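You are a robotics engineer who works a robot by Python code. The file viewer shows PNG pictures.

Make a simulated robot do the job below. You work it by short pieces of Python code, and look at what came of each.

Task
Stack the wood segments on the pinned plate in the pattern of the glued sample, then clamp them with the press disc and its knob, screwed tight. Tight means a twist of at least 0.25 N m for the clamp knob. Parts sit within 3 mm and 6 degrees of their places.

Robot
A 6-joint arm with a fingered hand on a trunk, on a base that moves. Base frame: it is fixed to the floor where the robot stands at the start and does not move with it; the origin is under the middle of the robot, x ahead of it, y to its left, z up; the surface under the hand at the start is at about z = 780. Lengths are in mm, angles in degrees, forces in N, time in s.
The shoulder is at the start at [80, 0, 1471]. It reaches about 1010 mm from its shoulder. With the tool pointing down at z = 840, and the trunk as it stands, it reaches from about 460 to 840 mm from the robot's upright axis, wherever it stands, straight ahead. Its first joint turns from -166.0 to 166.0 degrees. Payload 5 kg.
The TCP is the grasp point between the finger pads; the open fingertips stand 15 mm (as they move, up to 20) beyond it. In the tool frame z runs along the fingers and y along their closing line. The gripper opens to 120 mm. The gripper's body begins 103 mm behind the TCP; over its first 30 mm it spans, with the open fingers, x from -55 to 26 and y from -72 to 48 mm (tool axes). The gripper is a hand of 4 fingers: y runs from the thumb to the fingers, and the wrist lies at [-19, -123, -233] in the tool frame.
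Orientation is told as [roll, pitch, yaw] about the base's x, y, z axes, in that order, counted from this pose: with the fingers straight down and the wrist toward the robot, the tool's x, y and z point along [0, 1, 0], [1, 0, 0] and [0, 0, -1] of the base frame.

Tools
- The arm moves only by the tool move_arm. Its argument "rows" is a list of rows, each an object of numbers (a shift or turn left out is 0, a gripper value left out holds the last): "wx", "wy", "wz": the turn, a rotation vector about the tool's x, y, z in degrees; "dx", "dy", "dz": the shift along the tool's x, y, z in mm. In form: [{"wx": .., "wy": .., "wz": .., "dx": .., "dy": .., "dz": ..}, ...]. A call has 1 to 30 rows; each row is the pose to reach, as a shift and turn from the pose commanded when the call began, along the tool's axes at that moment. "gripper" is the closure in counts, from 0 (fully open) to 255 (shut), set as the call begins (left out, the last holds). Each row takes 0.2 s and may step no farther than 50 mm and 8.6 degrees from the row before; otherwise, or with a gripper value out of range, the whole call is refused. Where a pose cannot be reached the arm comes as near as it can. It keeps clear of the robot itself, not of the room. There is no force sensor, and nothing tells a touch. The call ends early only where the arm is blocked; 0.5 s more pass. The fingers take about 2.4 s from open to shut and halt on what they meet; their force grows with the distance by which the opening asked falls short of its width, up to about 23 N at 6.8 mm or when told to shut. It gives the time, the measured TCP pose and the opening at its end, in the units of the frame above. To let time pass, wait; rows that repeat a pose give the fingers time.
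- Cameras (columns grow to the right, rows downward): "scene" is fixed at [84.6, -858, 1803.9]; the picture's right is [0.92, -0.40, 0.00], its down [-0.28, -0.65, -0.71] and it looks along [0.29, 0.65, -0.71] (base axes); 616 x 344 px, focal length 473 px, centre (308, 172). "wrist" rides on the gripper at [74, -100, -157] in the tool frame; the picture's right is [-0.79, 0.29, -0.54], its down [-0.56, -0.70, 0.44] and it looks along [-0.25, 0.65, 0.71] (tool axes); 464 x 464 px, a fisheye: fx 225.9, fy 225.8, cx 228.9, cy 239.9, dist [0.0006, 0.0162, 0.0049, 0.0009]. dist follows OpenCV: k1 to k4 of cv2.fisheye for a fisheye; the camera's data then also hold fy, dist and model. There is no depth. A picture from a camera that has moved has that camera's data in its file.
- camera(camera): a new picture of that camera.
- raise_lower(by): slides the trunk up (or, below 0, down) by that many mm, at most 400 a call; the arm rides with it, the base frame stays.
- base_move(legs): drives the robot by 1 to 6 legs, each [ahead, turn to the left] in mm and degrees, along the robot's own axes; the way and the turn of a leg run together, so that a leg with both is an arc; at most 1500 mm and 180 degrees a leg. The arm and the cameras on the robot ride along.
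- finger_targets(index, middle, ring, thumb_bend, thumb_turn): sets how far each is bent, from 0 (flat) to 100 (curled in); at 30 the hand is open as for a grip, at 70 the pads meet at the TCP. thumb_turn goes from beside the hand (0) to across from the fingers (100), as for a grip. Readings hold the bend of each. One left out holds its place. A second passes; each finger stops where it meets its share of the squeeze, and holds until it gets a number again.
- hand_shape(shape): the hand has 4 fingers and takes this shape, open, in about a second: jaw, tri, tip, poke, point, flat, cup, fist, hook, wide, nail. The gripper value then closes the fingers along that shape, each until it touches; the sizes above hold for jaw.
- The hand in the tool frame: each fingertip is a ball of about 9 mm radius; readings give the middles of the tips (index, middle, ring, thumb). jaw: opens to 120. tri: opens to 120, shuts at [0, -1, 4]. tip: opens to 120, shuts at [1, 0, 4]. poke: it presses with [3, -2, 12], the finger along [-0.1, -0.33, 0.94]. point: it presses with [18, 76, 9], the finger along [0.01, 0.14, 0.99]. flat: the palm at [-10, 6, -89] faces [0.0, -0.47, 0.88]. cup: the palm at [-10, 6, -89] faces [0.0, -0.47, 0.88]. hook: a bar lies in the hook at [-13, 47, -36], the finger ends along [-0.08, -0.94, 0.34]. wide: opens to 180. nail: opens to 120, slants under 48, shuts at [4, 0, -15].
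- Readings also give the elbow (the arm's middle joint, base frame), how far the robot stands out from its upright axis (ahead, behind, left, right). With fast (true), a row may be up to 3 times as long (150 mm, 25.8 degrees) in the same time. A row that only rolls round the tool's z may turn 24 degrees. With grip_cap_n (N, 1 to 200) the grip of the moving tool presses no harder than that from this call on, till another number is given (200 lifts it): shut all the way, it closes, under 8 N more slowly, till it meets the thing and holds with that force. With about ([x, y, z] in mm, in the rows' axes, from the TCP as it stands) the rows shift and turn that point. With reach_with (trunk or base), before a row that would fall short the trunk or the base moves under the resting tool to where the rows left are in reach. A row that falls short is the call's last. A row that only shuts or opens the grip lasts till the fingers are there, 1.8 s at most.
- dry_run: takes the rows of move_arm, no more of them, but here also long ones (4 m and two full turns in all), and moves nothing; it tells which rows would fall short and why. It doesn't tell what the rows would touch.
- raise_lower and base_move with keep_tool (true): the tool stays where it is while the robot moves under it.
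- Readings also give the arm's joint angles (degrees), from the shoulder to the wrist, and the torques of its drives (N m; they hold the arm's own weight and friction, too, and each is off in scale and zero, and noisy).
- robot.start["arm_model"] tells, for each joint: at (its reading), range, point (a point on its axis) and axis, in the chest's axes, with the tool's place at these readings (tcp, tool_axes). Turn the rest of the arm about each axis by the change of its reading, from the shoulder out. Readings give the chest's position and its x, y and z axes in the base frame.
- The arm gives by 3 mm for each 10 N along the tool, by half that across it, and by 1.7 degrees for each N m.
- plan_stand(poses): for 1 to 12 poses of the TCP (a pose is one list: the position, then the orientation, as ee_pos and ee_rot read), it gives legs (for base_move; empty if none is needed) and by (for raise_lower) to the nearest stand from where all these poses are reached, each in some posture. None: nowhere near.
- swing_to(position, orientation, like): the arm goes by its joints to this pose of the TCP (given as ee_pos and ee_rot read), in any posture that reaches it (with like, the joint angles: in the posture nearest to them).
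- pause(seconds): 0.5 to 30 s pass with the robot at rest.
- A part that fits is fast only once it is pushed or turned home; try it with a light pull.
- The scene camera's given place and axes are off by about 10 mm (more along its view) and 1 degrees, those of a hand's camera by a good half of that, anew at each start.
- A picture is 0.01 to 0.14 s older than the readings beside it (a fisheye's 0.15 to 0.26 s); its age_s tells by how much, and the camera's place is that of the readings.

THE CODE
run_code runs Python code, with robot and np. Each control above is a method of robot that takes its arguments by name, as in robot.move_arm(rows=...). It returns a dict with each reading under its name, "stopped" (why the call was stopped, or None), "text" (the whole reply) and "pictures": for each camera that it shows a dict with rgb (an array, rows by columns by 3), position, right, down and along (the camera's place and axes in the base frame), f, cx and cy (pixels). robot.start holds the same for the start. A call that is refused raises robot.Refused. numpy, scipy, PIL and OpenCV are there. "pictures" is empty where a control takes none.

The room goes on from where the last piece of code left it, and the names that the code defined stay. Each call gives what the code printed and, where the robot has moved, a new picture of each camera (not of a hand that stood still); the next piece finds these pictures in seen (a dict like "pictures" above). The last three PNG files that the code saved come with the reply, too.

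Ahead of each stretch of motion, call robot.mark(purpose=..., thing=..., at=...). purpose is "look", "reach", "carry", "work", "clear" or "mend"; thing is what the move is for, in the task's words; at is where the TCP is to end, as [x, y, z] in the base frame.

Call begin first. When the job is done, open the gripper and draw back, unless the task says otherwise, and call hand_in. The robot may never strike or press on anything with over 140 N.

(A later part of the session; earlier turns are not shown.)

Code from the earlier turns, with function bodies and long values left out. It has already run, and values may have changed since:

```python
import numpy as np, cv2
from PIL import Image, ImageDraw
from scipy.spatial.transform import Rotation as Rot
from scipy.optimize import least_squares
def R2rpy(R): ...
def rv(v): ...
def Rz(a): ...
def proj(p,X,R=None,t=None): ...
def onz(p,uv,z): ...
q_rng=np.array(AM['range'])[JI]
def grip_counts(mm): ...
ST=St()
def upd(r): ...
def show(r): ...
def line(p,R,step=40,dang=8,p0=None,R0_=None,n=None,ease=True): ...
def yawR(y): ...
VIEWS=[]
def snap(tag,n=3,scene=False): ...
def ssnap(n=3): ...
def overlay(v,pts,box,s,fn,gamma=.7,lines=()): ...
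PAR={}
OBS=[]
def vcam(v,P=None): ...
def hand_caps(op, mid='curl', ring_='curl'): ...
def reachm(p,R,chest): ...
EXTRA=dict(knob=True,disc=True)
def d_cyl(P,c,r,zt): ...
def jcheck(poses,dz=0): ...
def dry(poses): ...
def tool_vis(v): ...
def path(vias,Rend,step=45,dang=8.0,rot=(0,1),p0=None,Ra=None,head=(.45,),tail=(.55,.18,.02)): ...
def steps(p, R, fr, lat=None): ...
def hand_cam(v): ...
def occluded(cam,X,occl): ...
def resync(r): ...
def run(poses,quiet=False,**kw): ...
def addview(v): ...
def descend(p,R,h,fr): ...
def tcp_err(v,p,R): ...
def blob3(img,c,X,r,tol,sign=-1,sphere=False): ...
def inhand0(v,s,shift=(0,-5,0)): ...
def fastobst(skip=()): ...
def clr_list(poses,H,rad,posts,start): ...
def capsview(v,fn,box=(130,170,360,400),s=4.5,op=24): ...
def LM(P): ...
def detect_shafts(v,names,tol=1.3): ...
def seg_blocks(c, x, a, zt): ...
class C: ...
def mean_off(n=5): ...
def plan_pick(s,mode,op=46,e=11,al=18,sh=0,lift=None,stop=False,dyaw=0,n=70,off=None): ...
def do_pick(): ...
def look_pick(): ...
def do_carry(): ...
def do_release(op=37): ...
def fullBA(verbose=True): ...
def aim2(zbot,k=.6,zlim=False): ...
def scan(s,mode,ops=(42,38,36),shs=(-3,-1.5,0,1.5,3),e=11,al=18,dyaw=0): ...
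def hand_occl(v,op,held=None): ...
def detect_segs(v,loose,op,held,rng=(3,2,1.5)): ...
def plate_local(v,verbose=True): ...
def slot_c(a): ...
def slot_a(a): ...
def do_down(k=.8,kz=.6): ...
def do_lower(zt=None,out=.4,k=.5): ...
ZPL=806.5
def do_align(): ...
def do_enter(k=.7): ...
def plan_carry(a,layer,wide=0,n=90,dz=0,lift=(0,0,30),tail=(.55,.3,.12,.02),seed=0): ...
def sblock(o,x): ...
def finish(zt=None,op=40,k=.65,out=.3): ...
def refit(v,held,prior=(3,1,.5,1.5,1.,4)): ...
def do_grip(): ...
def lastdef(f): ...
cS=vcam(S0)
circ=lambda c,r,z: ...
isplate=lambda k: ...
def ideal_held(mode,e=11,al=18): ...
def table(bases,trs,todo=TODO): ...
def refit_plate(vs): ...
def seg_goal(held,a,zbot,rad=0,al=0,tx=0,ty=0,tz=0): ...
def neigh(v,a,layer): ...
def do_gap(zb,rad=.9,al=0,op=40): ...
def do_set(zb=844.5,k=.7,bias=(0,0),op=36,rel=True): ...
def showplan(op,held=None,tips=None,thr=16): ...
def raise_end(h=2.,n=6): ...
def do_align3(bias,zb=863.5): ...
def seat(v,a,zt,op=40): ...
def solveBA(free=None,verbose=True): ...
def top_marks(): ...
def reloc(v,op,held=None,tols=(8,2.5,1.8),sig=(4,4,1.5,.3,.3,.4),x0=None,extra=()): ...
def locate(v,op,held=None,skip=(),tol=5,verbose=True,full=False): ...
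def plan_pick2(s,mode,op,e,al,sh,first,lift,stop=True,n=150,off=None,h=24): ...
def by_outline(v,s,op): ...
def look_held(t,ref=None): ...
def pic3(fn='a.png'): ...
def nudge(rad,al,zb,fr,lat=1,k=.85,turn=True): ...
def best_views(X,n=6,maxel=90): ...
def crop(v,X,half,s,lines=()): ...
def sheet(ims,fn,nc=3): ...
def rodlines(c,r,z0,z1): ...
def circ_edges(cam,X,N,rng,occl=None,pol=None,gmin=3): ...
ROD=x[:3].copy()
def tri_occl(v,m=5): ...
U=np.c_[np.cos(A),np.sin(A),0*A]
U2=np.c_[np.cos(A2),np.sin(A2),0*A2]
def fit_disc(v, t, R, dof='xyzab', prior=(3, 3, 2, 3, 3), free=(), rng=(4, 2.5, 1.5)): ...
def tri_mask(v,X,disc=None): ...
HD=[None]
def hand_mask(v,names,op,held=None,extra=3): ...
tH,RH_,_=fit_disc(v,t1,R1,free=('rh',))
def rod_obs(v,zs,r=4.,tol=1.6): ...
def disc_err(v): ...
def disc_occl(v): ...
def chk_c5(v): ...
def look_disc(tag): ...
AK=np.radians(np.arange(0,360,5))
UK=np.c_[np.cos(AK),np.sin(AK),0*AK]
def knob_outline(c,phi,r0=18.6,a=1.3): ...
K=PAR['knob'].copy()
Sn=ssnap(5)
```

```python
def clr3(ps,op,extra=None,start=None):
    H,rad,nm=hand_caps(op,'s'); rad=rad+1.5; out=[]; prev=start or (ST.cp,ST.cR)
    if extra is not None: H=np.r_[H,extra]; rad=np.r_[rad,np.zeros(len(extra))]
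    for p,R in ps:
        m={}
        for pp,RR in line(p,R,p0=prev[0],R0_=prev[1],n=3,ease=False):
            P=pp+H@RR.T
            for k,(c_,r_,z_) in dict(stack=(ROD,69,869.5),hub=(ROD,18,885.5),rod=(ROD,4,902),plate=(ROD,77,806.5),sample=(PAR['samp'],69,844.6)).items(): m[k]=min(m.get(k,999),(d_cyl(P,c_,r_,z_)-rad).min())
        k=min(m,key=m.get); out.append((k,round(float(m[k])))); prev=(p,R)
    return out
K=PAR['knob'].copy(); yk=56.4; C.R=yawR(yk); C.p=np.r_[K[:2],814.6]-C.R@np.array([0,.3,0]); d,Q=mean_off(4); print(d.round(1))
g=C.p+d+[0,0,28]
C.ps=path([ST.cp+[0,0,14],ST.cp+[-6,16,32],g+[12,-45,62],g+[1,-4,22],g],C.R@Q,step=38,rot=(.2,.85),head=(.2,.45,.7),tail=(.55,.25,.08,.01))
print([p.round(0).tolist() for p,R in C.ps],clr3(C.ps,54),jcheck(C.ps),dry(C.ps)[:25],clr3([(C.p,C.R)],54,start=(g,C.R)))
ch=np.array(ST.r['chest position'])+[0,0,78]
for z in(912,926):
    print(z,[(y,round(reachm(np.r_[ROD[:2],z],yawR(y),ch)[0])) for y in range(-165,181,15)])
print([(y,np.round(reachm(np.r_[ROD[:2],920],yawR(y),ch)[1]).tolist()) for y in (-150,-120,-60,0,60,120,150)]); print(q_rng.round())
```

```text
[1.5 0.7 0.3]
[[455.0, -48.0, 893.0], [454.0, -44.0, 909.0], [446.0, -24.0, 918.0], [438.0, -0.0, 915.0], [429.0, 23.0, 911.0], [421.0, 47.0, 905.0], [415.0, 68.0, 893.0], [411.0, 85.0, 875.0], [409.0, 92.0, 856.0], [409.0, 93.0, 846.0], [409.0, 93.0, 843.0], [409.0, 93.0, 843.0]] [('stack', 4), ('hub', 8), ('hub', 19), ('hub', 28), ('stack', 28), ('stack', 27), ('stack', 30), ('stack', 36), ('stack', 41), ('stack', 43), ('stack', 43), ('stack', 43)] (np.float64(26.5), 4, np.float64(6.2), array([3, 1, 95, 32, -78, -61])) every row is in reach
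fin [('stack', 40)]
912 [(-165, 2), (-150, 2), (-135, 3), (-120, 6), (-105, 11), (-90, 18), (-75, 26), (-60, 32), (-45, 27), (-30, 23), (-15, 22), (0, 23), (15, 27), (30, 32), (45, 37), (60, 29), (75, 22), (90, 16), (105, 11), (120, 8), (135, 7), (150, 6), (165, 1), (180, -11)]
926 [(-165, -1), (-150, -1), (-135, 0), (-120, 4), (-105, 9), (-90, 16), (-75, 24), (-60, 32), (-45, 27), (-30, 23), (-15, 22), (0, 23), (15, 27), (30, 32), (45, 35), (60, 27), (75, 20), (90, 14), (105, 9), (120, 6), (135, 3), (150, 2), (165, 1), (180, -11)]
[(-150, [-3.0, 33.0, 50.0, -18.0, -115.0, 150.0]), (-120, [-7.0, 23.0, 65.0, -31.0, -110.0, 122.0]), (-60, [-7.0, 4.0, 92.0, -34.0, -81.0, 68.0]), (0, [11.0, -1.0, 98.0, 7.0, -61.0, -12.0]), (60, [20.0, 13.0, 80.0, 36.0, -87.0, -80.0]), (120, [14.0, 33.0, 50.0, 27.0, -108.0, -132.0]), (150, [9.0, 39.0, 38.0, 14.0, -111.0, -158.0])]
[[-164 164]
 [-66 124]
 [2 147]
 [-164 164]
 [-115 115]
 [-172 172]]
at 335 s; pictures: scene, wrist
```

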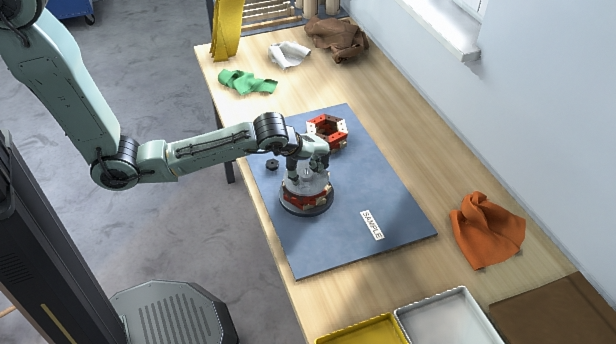

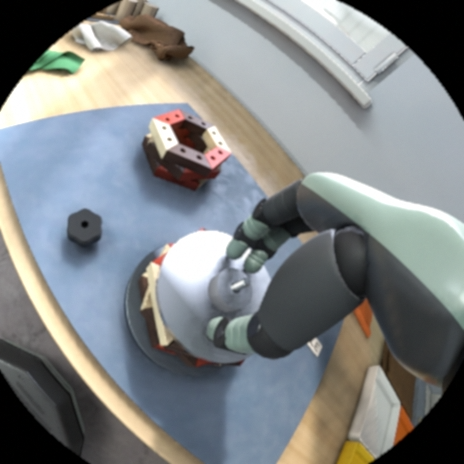

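```python
robot.mark(purpose='reach',thing='clamp knob',at=[float(x) for x in C.p])
C.ps=path([ST.cp+[0,0,14],ST.cp+[-6,16,32],g+[12,-45,62],g+[1,-4,22],g],C.R@Q,step=38,rot=(.2,.85),head=(.2,.45,.7),tail=(.6,.3))+descend(C.p+d,C.R@Q,28,[7,6.5,6,5,2.5,.9,.1])
print(clr3(C.ps,54),dry(C.ps)[:25])
run(C.ps); C.V=snap('at_knob_%d'%len(VIEWS),n=5); locate(C.V,54); print(tcp_err(C.V,C.p,C.R))
c=vcam(C.V); overlay(C.V,[],(170,220,300,360),7,'a.png',.7,lines=[proj(c,knob_outline(K,-3.6,19.5,1.15)),proj(c,circ(K,4,K[2]))])
```

```text
[('stack', 4), ('hub', 8), ('hub', 19), ('hub', 28), ('stack', 28), ('stack', 27), ('stack', 30), ('stack', 36), ('stack', 41), ('stack', 43), ('stack', 41), ('stack', 40), ('stack', 40), ('stack', 39), ('stack', 39), ('stack', 39), ('stack', 39)] every row is in reach
fin
t 338.3 pos [408.6, 92.9, 813.4] rot [0.4, 0.0, 56.7] cmd [408.9 93.3 814.9] [0.1 -0.2 56.9] open 54.4 stop None
   tips [[10.9, 34.9, 4.5], [-11.9, 34.9, 5.0], [-33.5, -7.7, -66.1], [-0.6, -37.8, 3.9]] q [3.2, 1.7, 0.0, 90.2, 32.9, -74.2, -63.8] chest z 1480.0
at_knob_164 {'knob': [0.0, 0.0]} 
   dv [0.29 -0.87 0 0 0 0] tool [407.8 92.9 813.9] [0.3 -0.1 56.7]
tcp err (x,y,up) [-0.2 0.4 -0.7] rot [0.3 0.2 0.3]
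at 338 s; pictures: scene, wrist, a.png
```

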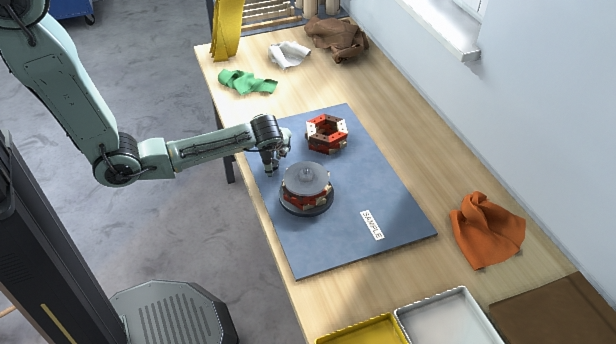

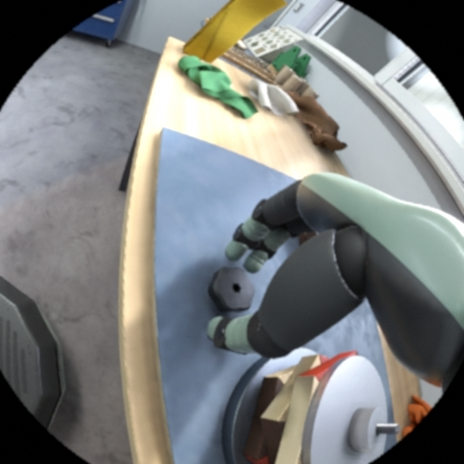

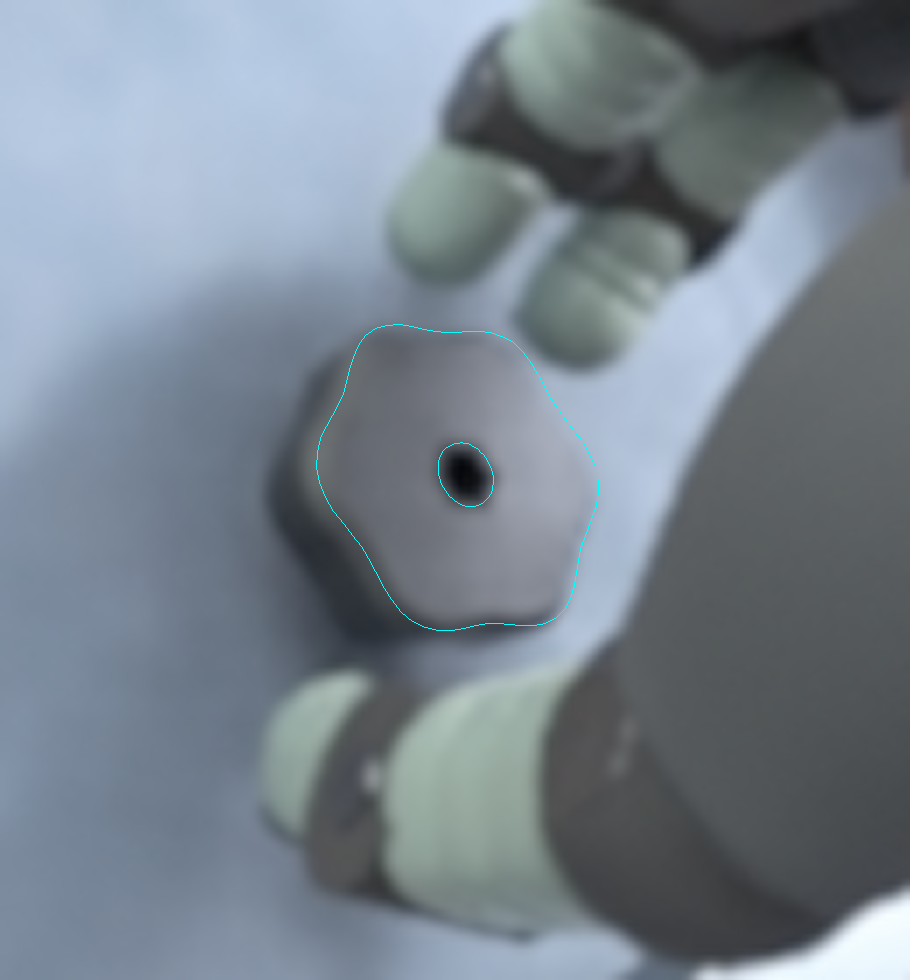

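```python
VK0=C.V
t0=ST.r['time_s']; r=run([(ST.cp,ST.cR)],gripper=255,grip_cap_n=14)
if r['time_s']-t0<1.25: r=robot.pause(seconds=0.5); upd(r); show(r)
EXTRA['knob']=False
C.V=snap('grip_knob_%d'%len(VIEWS),n=6); addview(C.V); PAR['v_'+C.V['tag']][:]=PAR['v_'+VK0['tag']]
KS=dict(r=19.0,a=1.1,rh=3.7,hh=11.5,rb=19.3)
def fit_knob(v,t,R,dof='xyzabψ',prior=(3,3,2,4,4,10),free=(),rng=(3,2,1.3),fn='a.png',occ=True):
    # t: centre of the knob's top face in the tool frame; R: its axes (a lobe along x)
    cam=hand_cam(v); idx=['xyzabψ'.index(k) for k in dof]; x=np.zeros(len(idx)+len(free)); tp=np.array(v['tips'])
    Ho,ro=tri_occl(v,2.5); th=Ho[:,1]<-5; oc=(Ho[th],ro[th])
    def un(x):
        d=np.zeros(6); d[idx]=x[:len(idx)]; S=dict(KS); S.update({k:KS[k]+x[len(idx)+i] for i,k in enumerate(free)})
        RR=R@rv(d[3:]); tt=t+R@d[:3]; return tt,RR,S,d,[tt+knob_outline(0,0,S['r'],S['a'])@RR.T,tt+S['rh']*U2@RR.T,tt+(knob_outline(0,0,S['rb'],S['a'])-[0,0,S['hh']])@RR.T]
    for rg in rng:
        tt,RR,S,d,X=un(x); N=UK@RR.T; fc=((X[0]-cam['position'])*N).sum(1)/np.linalg.norm(tt-cam['position'])
        Es=[list(circ_edges(cam,X[0],N,rg,occl=oc,gmin=4)),list(circ_edges(cam,X[1],U2@RR.T,min(rg,2),pol=1,gmin=5)),list(circ_edges(cam,X[2],N,rg,occl=oc,pol=1,gmin=5))]
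        Es[0][2]&=fc>.05; Es[2][2]&=fc<-.15
        def f(x):
            tt,RR,S,d,X=un(x); return np.concatenate([(((proj(cam,Y)-E)*m).sum(1)*w)[ok]/.35 for Y,(E,m,ok,w) in zip(X,Es)]+[3*d[idx]/np.array(prior)[idx],x[len(idx):]/1.])
        so=least_squares(f,x,loss='soft_l1'); x=so.x
    tt,RR,S,d,X=un(x); print('   knob d',d.round(2),{k:round(float(S[k]),2) for k in free},'n',[int(e[2].sum()) for e in Es],'res %.2f'%(.35*np.median(np.abs(so.fun))),'t',tt.round(1))
    if fn:
        im=overlay(v,[],(190,245,280,330),10,None,.7,lines=[proj(cam,Y) for Y in X]); D=ImageDraw.Draw(im)
        for u,w in (np.concatenate([e[0][e[2]] for e in Es])-[190,245]+.5)*10-.5: D.ellipse([u-2,w-2,u+2,w+2],fill=(255,0,0))
        im.save(fn)
    return tt,RR,S
pv,Rv=tool_vis(VK0); tK,RK=Rv.T@(K-pv),Rv.T@Rz(-3.6)
tK,RK,S=fit_knob(VK0,tK,RK,'xyψ',free=('r','a','rh','hh'),fn='b.png'); KS.update(S)
fit_knob(VK0,tK,RK,fn=None)
tK1,RK1,_=fit_knob(C.V,tK,RK)
```

```text
t 340.0 pos [408.7, 92.9, 813.5] rot [0.2, 0.1, 56.5] cmd [408.9 93.3 814.9] [0.1 -0.2 56.9] open 33.1 stop None
   tips [[11.2, 23.8, 5.2], [-11.9, 24.1, 3.3], [-32.0, -8.1, -71.0], [-0.2, -28.4, 2.9]] q [3.2, 1.7, 0.0, 90.3, 32.9, -74.2, -63.8] chest z 1480.0
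   knob d [-0.11 -0.08 0 0 0 -1.34] {'r': 19.27, 'a': 1.05, 'rh': 3.56, 'hh': 12.86} n [35, 24, 20] res 0.16 t [0.2 -0.2 -1]
   knob d [-0.27 -0.25 0.59 0.37 1.7 0.24] {} n [35, 24, 21] res 0.14 t [0.4 -0.6 -1.6]
   knob d [-0.43 0.04 1.37 -1.21 1.1 0.44] {} n [32, 24, 15] res 0.20 t [0.7 -0.4 -2.3]
at 340 s; pictures: scene, wrist, b.png, a.png
```

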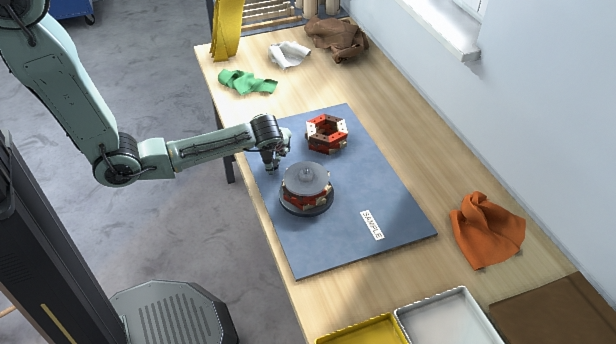

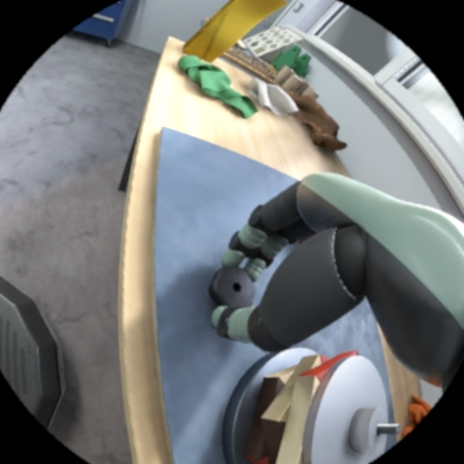

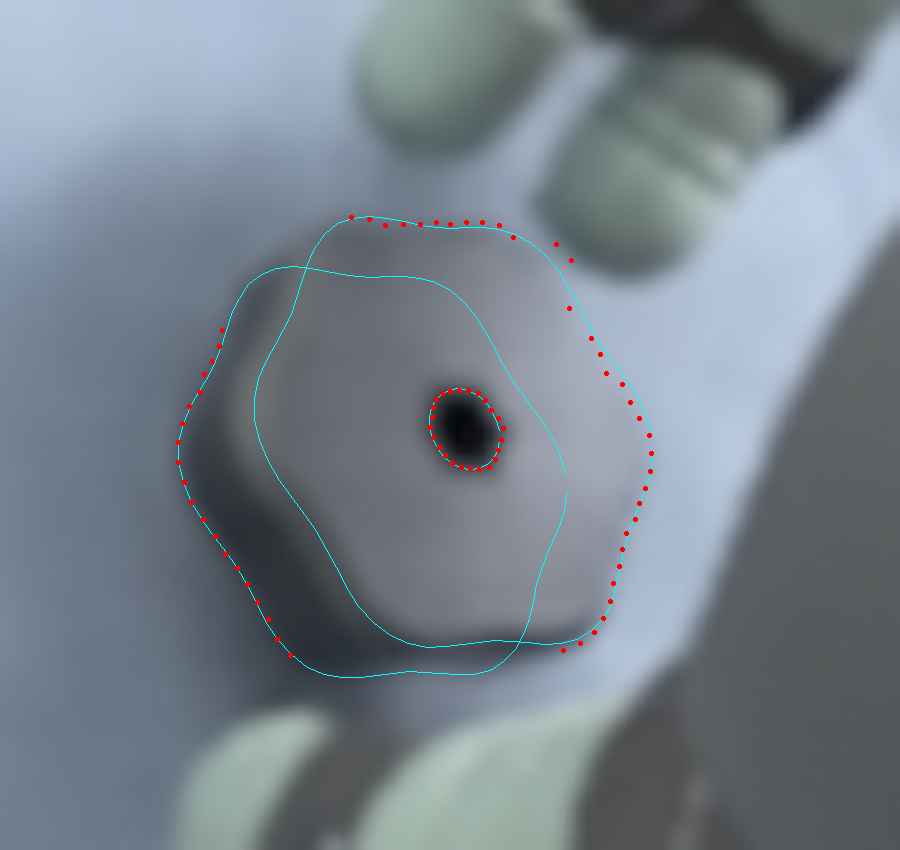

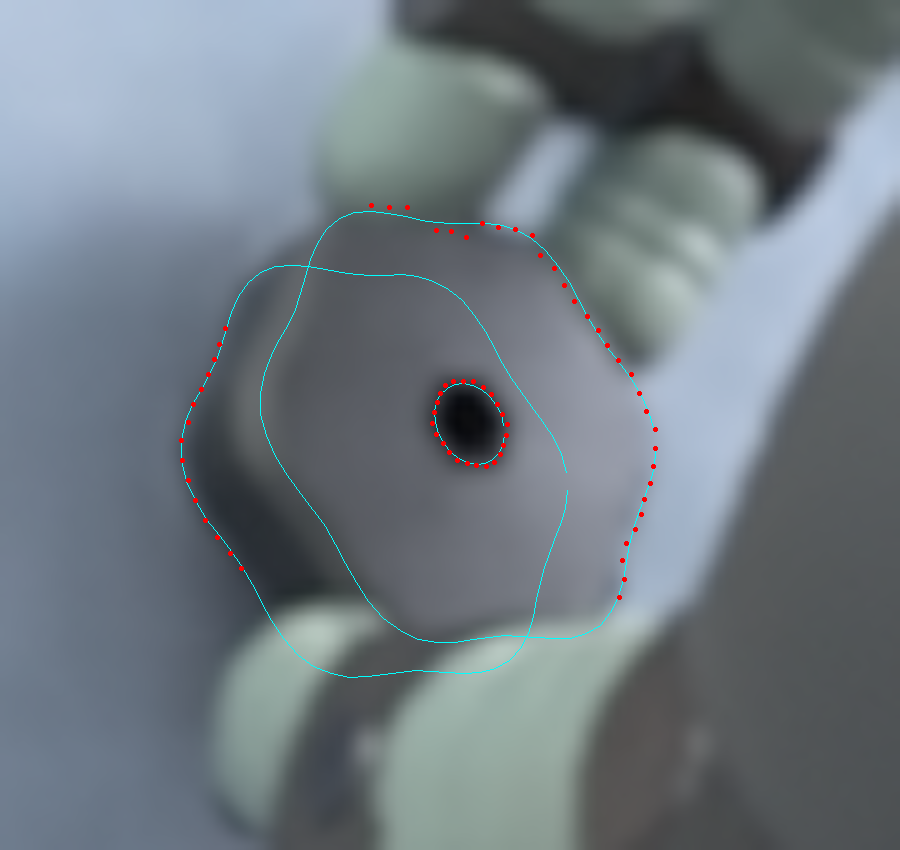

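```python
print(ST.r['trunk travel left (down, up)'] if 'trunk travel left (down, up)' in ST.r else [k for k in ST.r])
HK=[((tK+tK1)/2,Rot.from_matrix([RK,RK1]).mean().as_matrix())]; KH=24.3
robot.mark(purpose='carry',thing='clamp knob',at=[float(ROD[0]),float(ROD[1]),926.])
r=robot.raise_lower(by=76); resync(r)
v=snap('up_knob_%d'%len(VIEWS),n=6); addview(v); t,R,_=fit_knob(v,*HK[0])
y0=116.; Rg=yawR(y0); g=np.r_[ROD[:2],907.5]-Rg@(HK[0][0]+HK[0][1]@np.array([0,0,-KH]))+[1,1,.5]
C.ps=path([ST.cp+[4,-14,28],g+(ST.cp-g)*[.45,.45,0]+[0,0,8],g+[-3,8,4],g],Rg,step=36,rot=(.05,.9),head=(.3,.7),tail=(.55,.25,.08,.01))
kp=np.concatenate([HK[0][0]+(12*U2-[0,0,KH])@HK[0][1].T,HK[0][0]+(20.5*U2-[0,0,13])@HK[0][1].T,[HK[0][0]+HK[0][1]@np.array([0,0,-KH])]])
print([p.round(0).tolist() for p,R in C.ps],clr3(C.ps,34,kp),jcheck(C.ps),dry(C.ps)[:25])
```

```text
[-760.0, 80.0]
t 341.5 pos [408.5, 91.3, 889.1] rot [0.1, 0.0, 56.5] cmd [408.5 91.3 889.1] [0.1 0 56.5] open 32.8 stop None
   tips [[12.3, 23.7, 5.2], [-11.9, 24.1, 3.3], [-32.9, -5.3, -77.9], [-0.2, -28.4, 2.9]] q [3.3, 1.7, 0.0, 90.1, 33.0, -73.9, -64.0] chest z 1557.2
   base [-111.7, -1.2, 0.2]
   knob d [0.96 0.42 -1.35 0.7 1.2 1.41] {} n [31, 24, 16] res 0.19 t [-0.2 0.5 -0.3]
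[[409.0, 89.0, 898.0], [411.0, 83.0, 910.0], [415.0, 71.0, 922.0], [420.0, 56.0, 929.0], [425.0, 41.0, 935.0], [431.0, 25.0, 938.0], [436.0, 8.0, 939.0], [442.0, -8.0, 938.0], [447.0, -24.0, 937.0], [451.0, -36.0, 935.0], [454.0, -44.0, 932.0], [455.0, -47.0, 931.0], [455.0, -47.0, 931.0]] [('stack', 55), ('stack', 54), ('stack', 51), ('stack', 47), ('stack', 45), ('stack', 44), ('rod', 34), ('rod', 24), ('rod', 15), ('rod', 11), ('rod', 8), ('rod', 6), ('rod', 6)] (np.float64(4.5), 9, np.float64(8.2), array([15, 31, 55, 29, -109, -127])) every row is in reach
fin
at 342 s; pictures: scene, wrist, a.png
```

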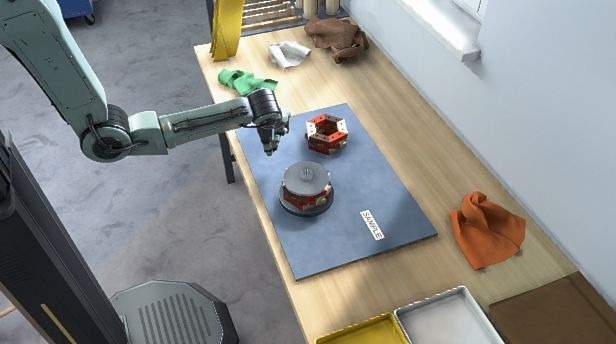

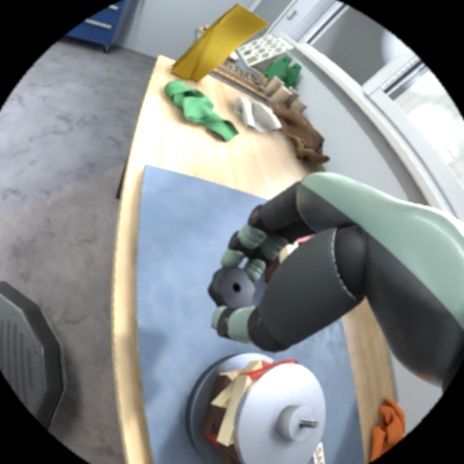

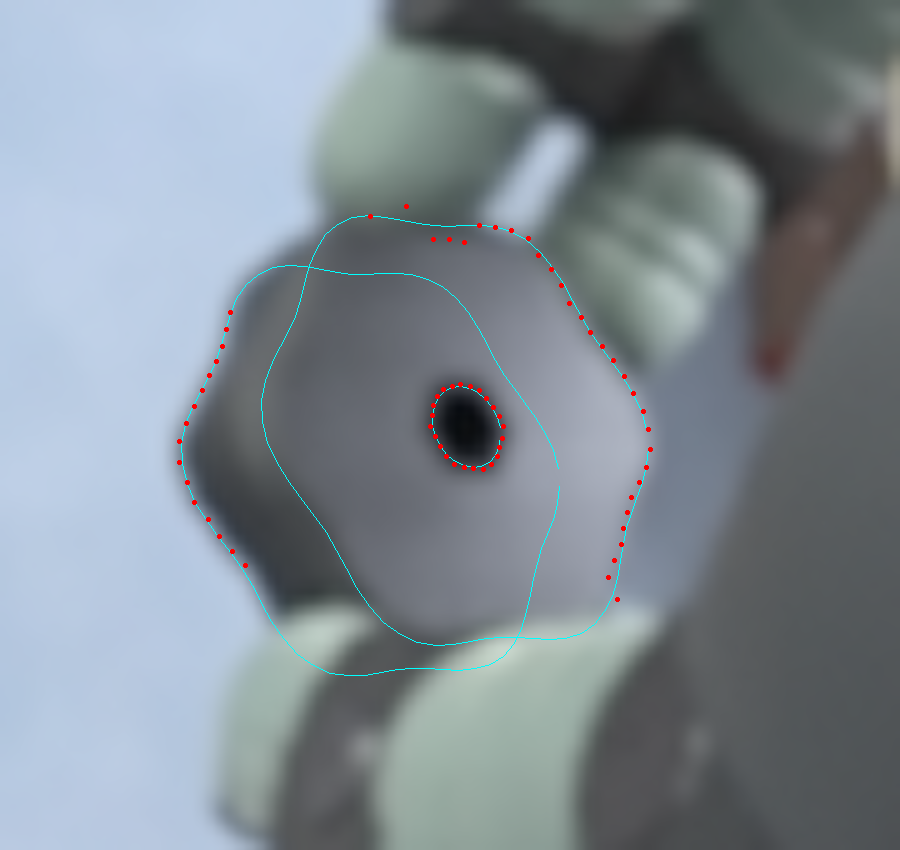

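```python
HK[0]=(tK+[0,.2,0],RK)
run(C.ps); C.V=snap('pp_knob_%d'%len(VIEWS),n=6); locate(C.V,34)
v=C.V; c=vcam(v); ZDT=869.3
overlay(v,[],(110,190,340,420),5,'b.png',.8,lines=[proj(c,l) for l in [circ(ROD,62.4,ZDT),circ(ROD,18,885.5),circ(ROD,77,ZPL),circ(ROD,4,885.5)]+rodlines(c,4,885.5,901)])
fit_knob(v,*HK[0],prior=(1,1,.5,2,2,5))
```

```text
t 344.3 pos [455.9, -47.1, 928.9] rot [0.2, -0.1, 116.0] cmd [455.2 -47 930.7] [0 0 116] open 32.1 stop None
   tips [[12.3, 23.7, 5.2], [-11.9, 24.1, 3.3], [-32.9, -5.3, -77.9], [0.8, -27.1, 3.4]] q [15.0, 31.4, 0.0, 53.9, 28.8, -109.2, -127.0] chest z 1557.2
pp_knob_167 {} 
   dv [0 0 -0 -0 0 0] tool [453.8 -47.9 929] [0.2 0.1 116]
   knob d [-0.2 0.24 -0.19 0.04 3.53 -0.37] {} n [27, 24, 16] res 0.20 t [0.5 0.1 -0.8]
at 344 s; pictures: scene, wrist, b.png, a.png
```

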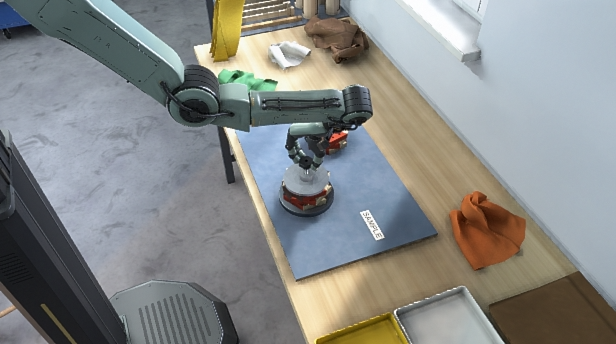

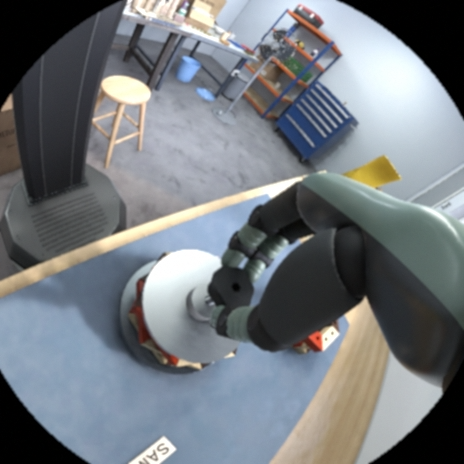

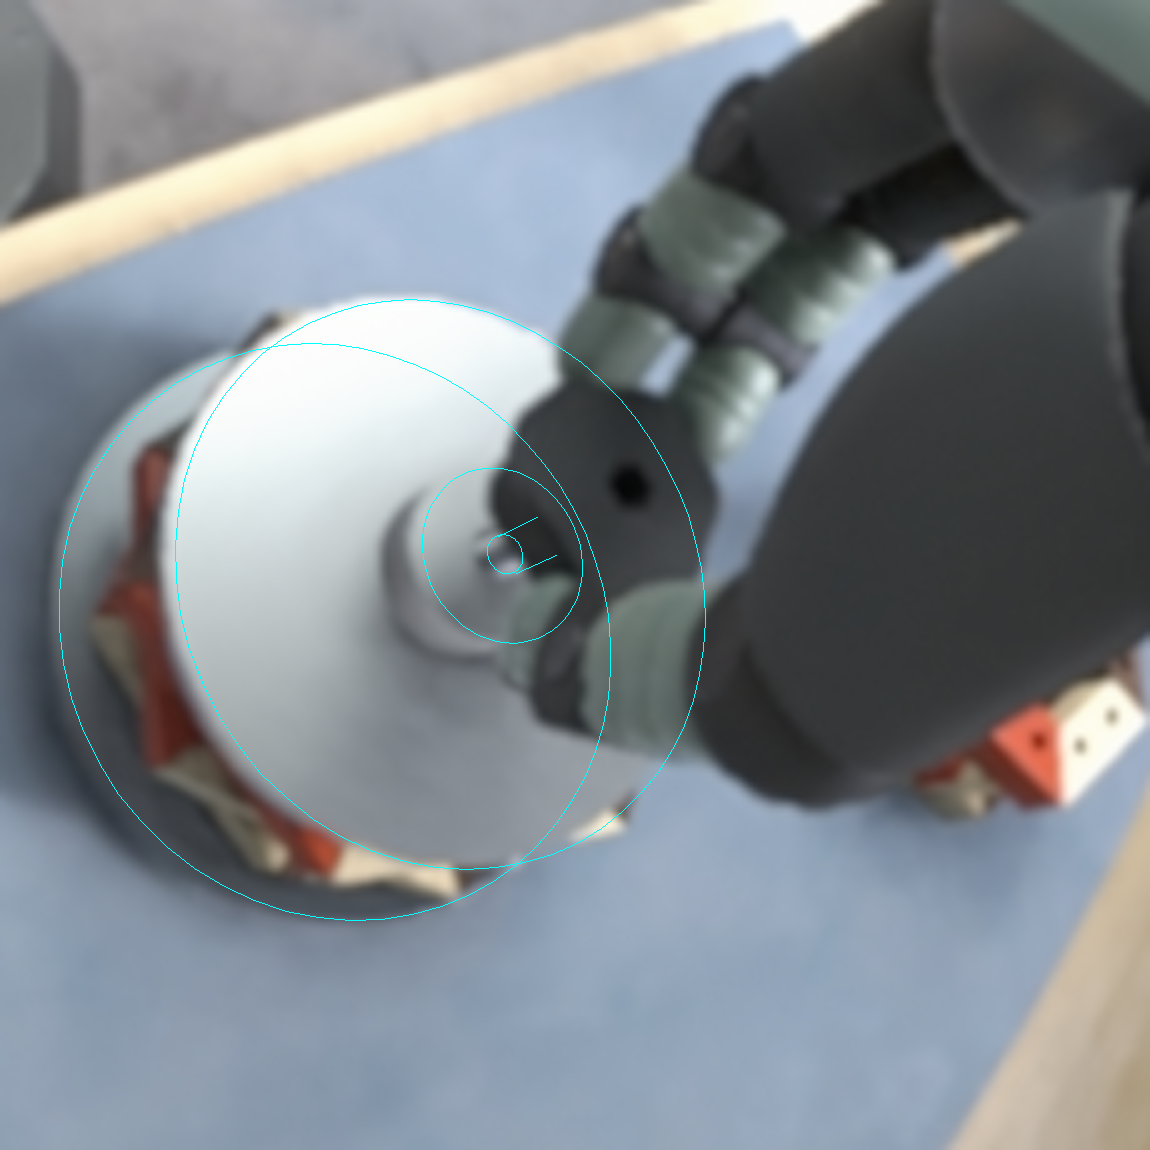

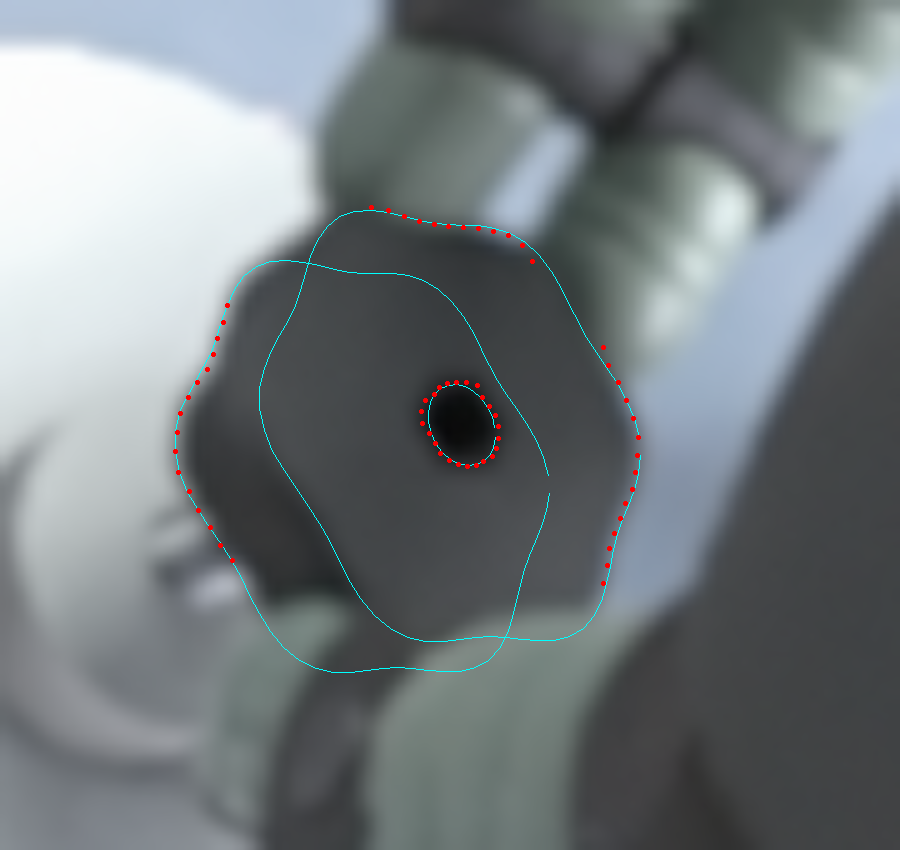

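```python
CD=ROD[:2].copy(); CP=PAR['pl'][:2].copy()
RIM=[['disc far',62.4,869.3,1,None],['disc near',62.4,861.3,-1,None],['hub top',18.,885.5,-1,None],['hub base',18.,869.3,-1,1],['plate',77.,806.5,0,None]]
def knob_occl(v,hk):
    pv,Rv=tool_vis(v); H,rad=tri_occl(v,5); P=[H]; r=[rad]
    if hk is not None:
        for z,rr in((-3,16),(-10,16),(-20,8)): P.append(hk[0]+(rr*U2+[0,0,z])@hk[1].T); r.append(np.full(len(U2),7.))
    return pv+np.concatenate(P)@Rv.T,np.concatenate(r)
def rim_pts(k): nm,r_,z_,side,pol=RIM[k]; return np.r_[CP if nm=='plate' else CD,z_]+r_*U
def rim_obs(v,hk,rg):
    c=vcam(v); occ=knob_occl(v,hk); out=[]; o=np.array(c['position'])
    for k,(nm,r_,z_,side,pol) in enumerate(RIM):
        X=rim_pts(k); E,m,ok,w=circ_edges(c,X,U,rg,occl=occ,pol=pol,gmin=5); d=X-o; fc=(d*U).sum(1)/np.linalg.norm(d,axis=1)
        if side>0: ok&=fc>.1
        if side<0: ok&=fc<-.12
        if nm=='plate':
            for zz,rr in((869,66),(861,70),(842,70),(824,70)): ok&=np.hypot(*((o+d*((zz-o[2])/d[:,2])[:,None])[:,:2]-CP).T)>rr+1.5
        out.append((E,m,ok,w))
    return out
def loc_rim(v,hk,fn='b.png',solve=True,sig=(3,3,1.5,.15,.15,.3)):
    key='v_'+v['tag']
    if key not in PAR: addview(v)
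    x=PAR[key].copy()+.01; ho=[o for vv,o in OBS if vv is v]; ho={k:a for k,a in (ho[0] if ho else {}).items() if k[0]=='s' and len(a)==2}; XL=LM(PAR)
    for rg in((3.5,2,1.3) if solve else (1.5,)):
        Es=rim_obs(v,hk,rg)
        def f(x,sep=False):
            PAR[key]=x; c=vcam(v); r=[(((proj(c,rim_pts(k))-E)*m).sum(1)*(1 if sep else w/.6))[ok] for k,(E,m,ok,w) in enumerate(Es)]
            return r if sep else np.concatenate(r+[(proj(c,XL[k])-a[0])/.25 for k,a in ho.items()]+[x/np.array(sig)])
        if solve: x=least_squares(f,x,loss='soft_l1').x
    r=f(x,True); pv,Rv=tool_vis(v); print('  ',v['tag'],{RIM[k][0]:(len(a),round(float(np.median(a)),2)) for k,a in enumerate(r) if len(a)},len(ho),'dv',x.round(2),'tool',pv.round(1),R2rpy(Rv).round(1))
    if fn:
        c=vcam(v); im=overlay(v,[],(110,200,320,410),5,None,.8,lines=[proj(c,rim_pts(k)) for k in range(len(RIM))]+[proj(c,circ(ROD,4.3,885.5))]); D=ImageDraw.Draw(im)
        for u,w in (np.concatenate([e[0][e[2]] for e in Es])-[110,200]+.5)*5-.5: D.ellipse([u-2,w-2,u+2,w+2],fill=(255,0,0))
        im.save(fn)
    return r
vr=[w for w in VIEWS if w['tag']=='rel_disc_163'][0]; keep=PAR['v_rel_disc_163'].copy()
loc_rim(vr,None,'a.png',solve=False); PAR['v_rel_disc_163']=keep.copy()
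ob=[x for x in OBS if x[0] is vr]; OBS[:]=[x for x in OBS if x[0] is not vr]; loc_rim(vr,None,None); OBS+=ob; PAR['v_rel_disc_163']=keep.copy()
loc_rim(v,HK[0])
```

```text
rel_disc_163 {'disc far': (12, 0.67), 'disc near': (18, 0.19), 'hub top': (21, -0.74), 'hub base': (19, -0.12), 'plate': (28, -1.2)} 12 dv [-0.65 -0.67 0.12 0.02 0.14 0.01] tool [453.7 -49.9 884.8] [-0.3 0.2 19.6]
   rel_disc_163 {'disc far': (12, 0.0), 'disc near': (17, 0.7), 'hub top': (24, -0.4), 'hub base': (18, 0.06), 'plate': (27, -0.22)} 0 dv [0 -0.17 0.39 -0.32 -0.42 -0.01] tool [454.3 -49.4 885.1] [-0.8 -0.2 19.6]
   pp_knob_167 {'disc far': (19, -0.12), 'disc near': (18, 1.02), 'hub top': (24, -0.38), 'hub base': (18, 0.23), 'plate': (35, -0.21)} 0 dv [1.92 1.17 0.55 0.28 0.02 0.01] tool [455.7 -46.7 929.5] [0.1 -0.2 116]
at 344 s; pictures: a.png, b.png
```

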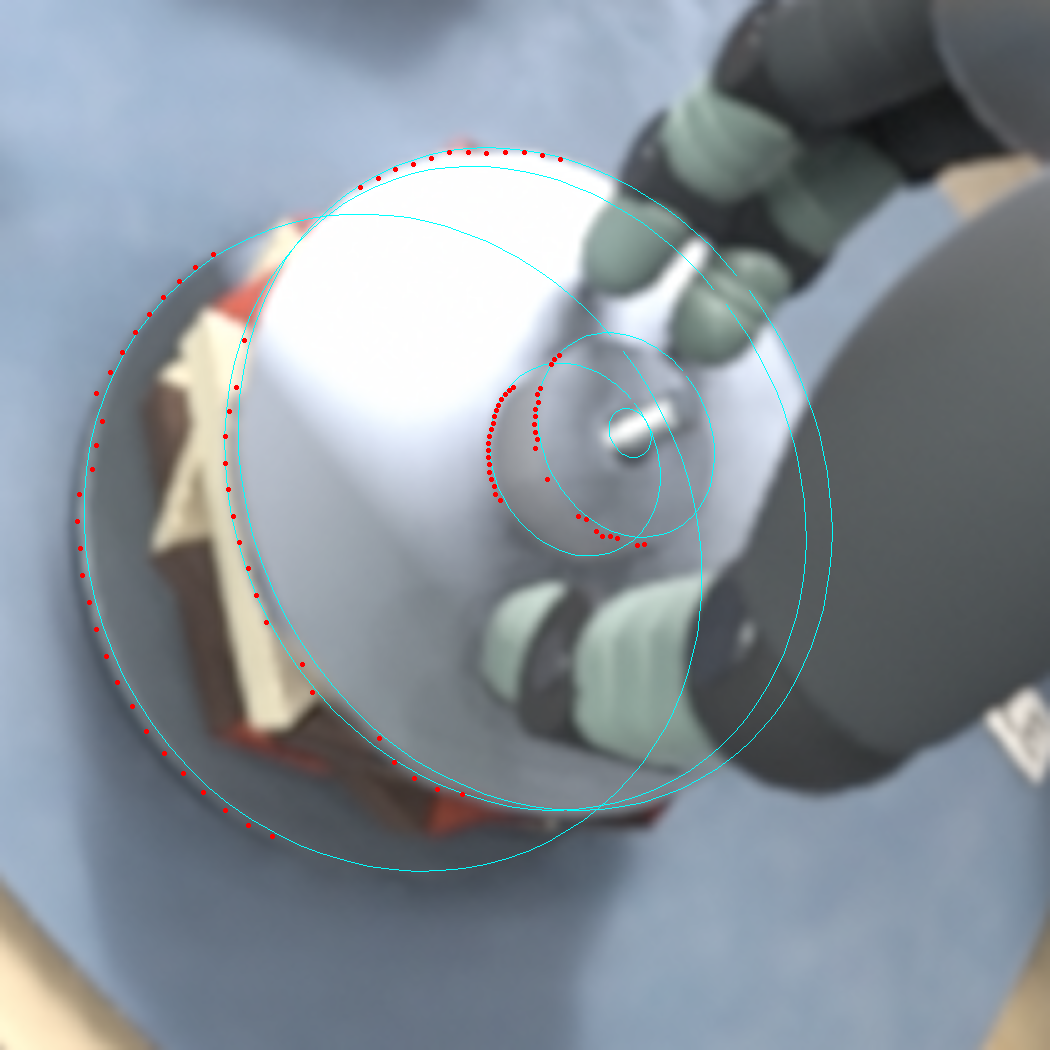

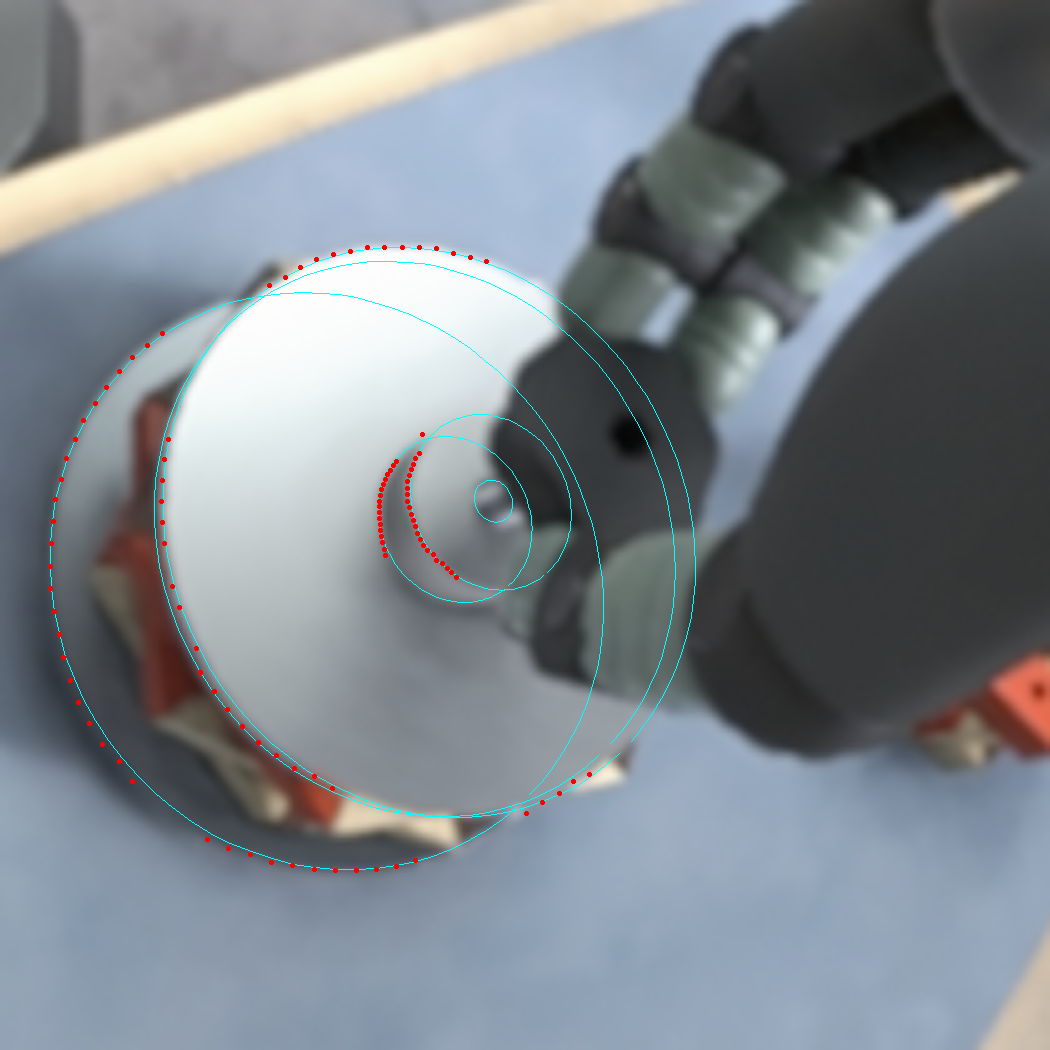

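```python
CD=ROD[:2]+[-.35,-.35]; RIM[4][1]=77.6; RIM[1][2]=863.; RIM[1][1]=62.2
def add_sample(v,tol=4):
    c=vcam(v); X=LM(PAR); o={}; pv,Rv=tool_vis(v); H,rad=tri_occl(v,0)
    for k in ['s%d'%i for i in range(1,13)]:
        uv=proj(c,X[k]); d=X[k]-c['position']
        if d@c['along']<0 or uv.min()<6 or uv.max()>457 or np.hypot(*(uv-232))>256 or occluded(c,X[k][None],(pv+H@Rv.T,rad-1))[0]: continue
        u,a,s,e,dd=blob3(v['rgb'],c,X[k],3.2,tol)
        if dd<tol and a>15 and .6<s<1.6 and e<.12*a+1: o[k]=(u,.25)
    OBS[:]=[x for x in OBS if x[0] is not v]+[(v,o)]; return o
def knob_err(v):
    pv,Rv=tool_vis(v); t,R=HK[0]; n=(Rv@R)[:,2]; bot=pv+Rv@t-n*KH
    print('   mouth err',(bot-ROD)[:2].round(2),'bottom z %.1f'%bot[2],'tilt',np.degrees(n[:2]).round(1),'act-cmd',(pv-v['cp']).round(1),'meas-cmd',(np.array(ST.r['ee_pos'])-ST.cp).round(1),'torq',ST.r['joint torques']); return bot
print(list(add_sample(v))); loc_rim(v,HK[0]); C.bot=knob_err(v)
def scene_knob(fn='a.png'):
    Sn=ssnap(8); L=[proj(cS,l) for l in rodlines(cS,4,885.5,901.5)+[circ(C.bot,11,C.bot[2]),circ(C.bot,20,C.bot[2]+11.5),circ(CD,18,885.5)]]
    sheet([overlay(Sn,[],(286,146,326,192),20,None,.7),overlay(Sn,[],(286,146,326,192),20,None,.7,lines=L)],fn,2); return Sn
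Sn=scene_knob()
```

```text
[]
   pp_knob_167 {'disc far': (19, -0.12), 'disc near': (20, 0.66), 'hub top': (23, -0.3), 'hub base': (18, 0.32), 'plate': (35, -0.11)} 0 dv [1.47 1.06 0.67 0.06 -0.04 0.01] tool [455.2 -46.8 929.6] [0.1 0 116]
   mouth err [0.97 1.83] bottom z 906.3 tilt [-0.2 -0] act-cmd [0 0.2 -1] meas-cmd [0.7 -0.1 -1.8] torq [1.18, 21.09, -0.13, 6.65, 1.36, -1.13, -0.04]
at 344 s; pictures: b.png, a.png
```

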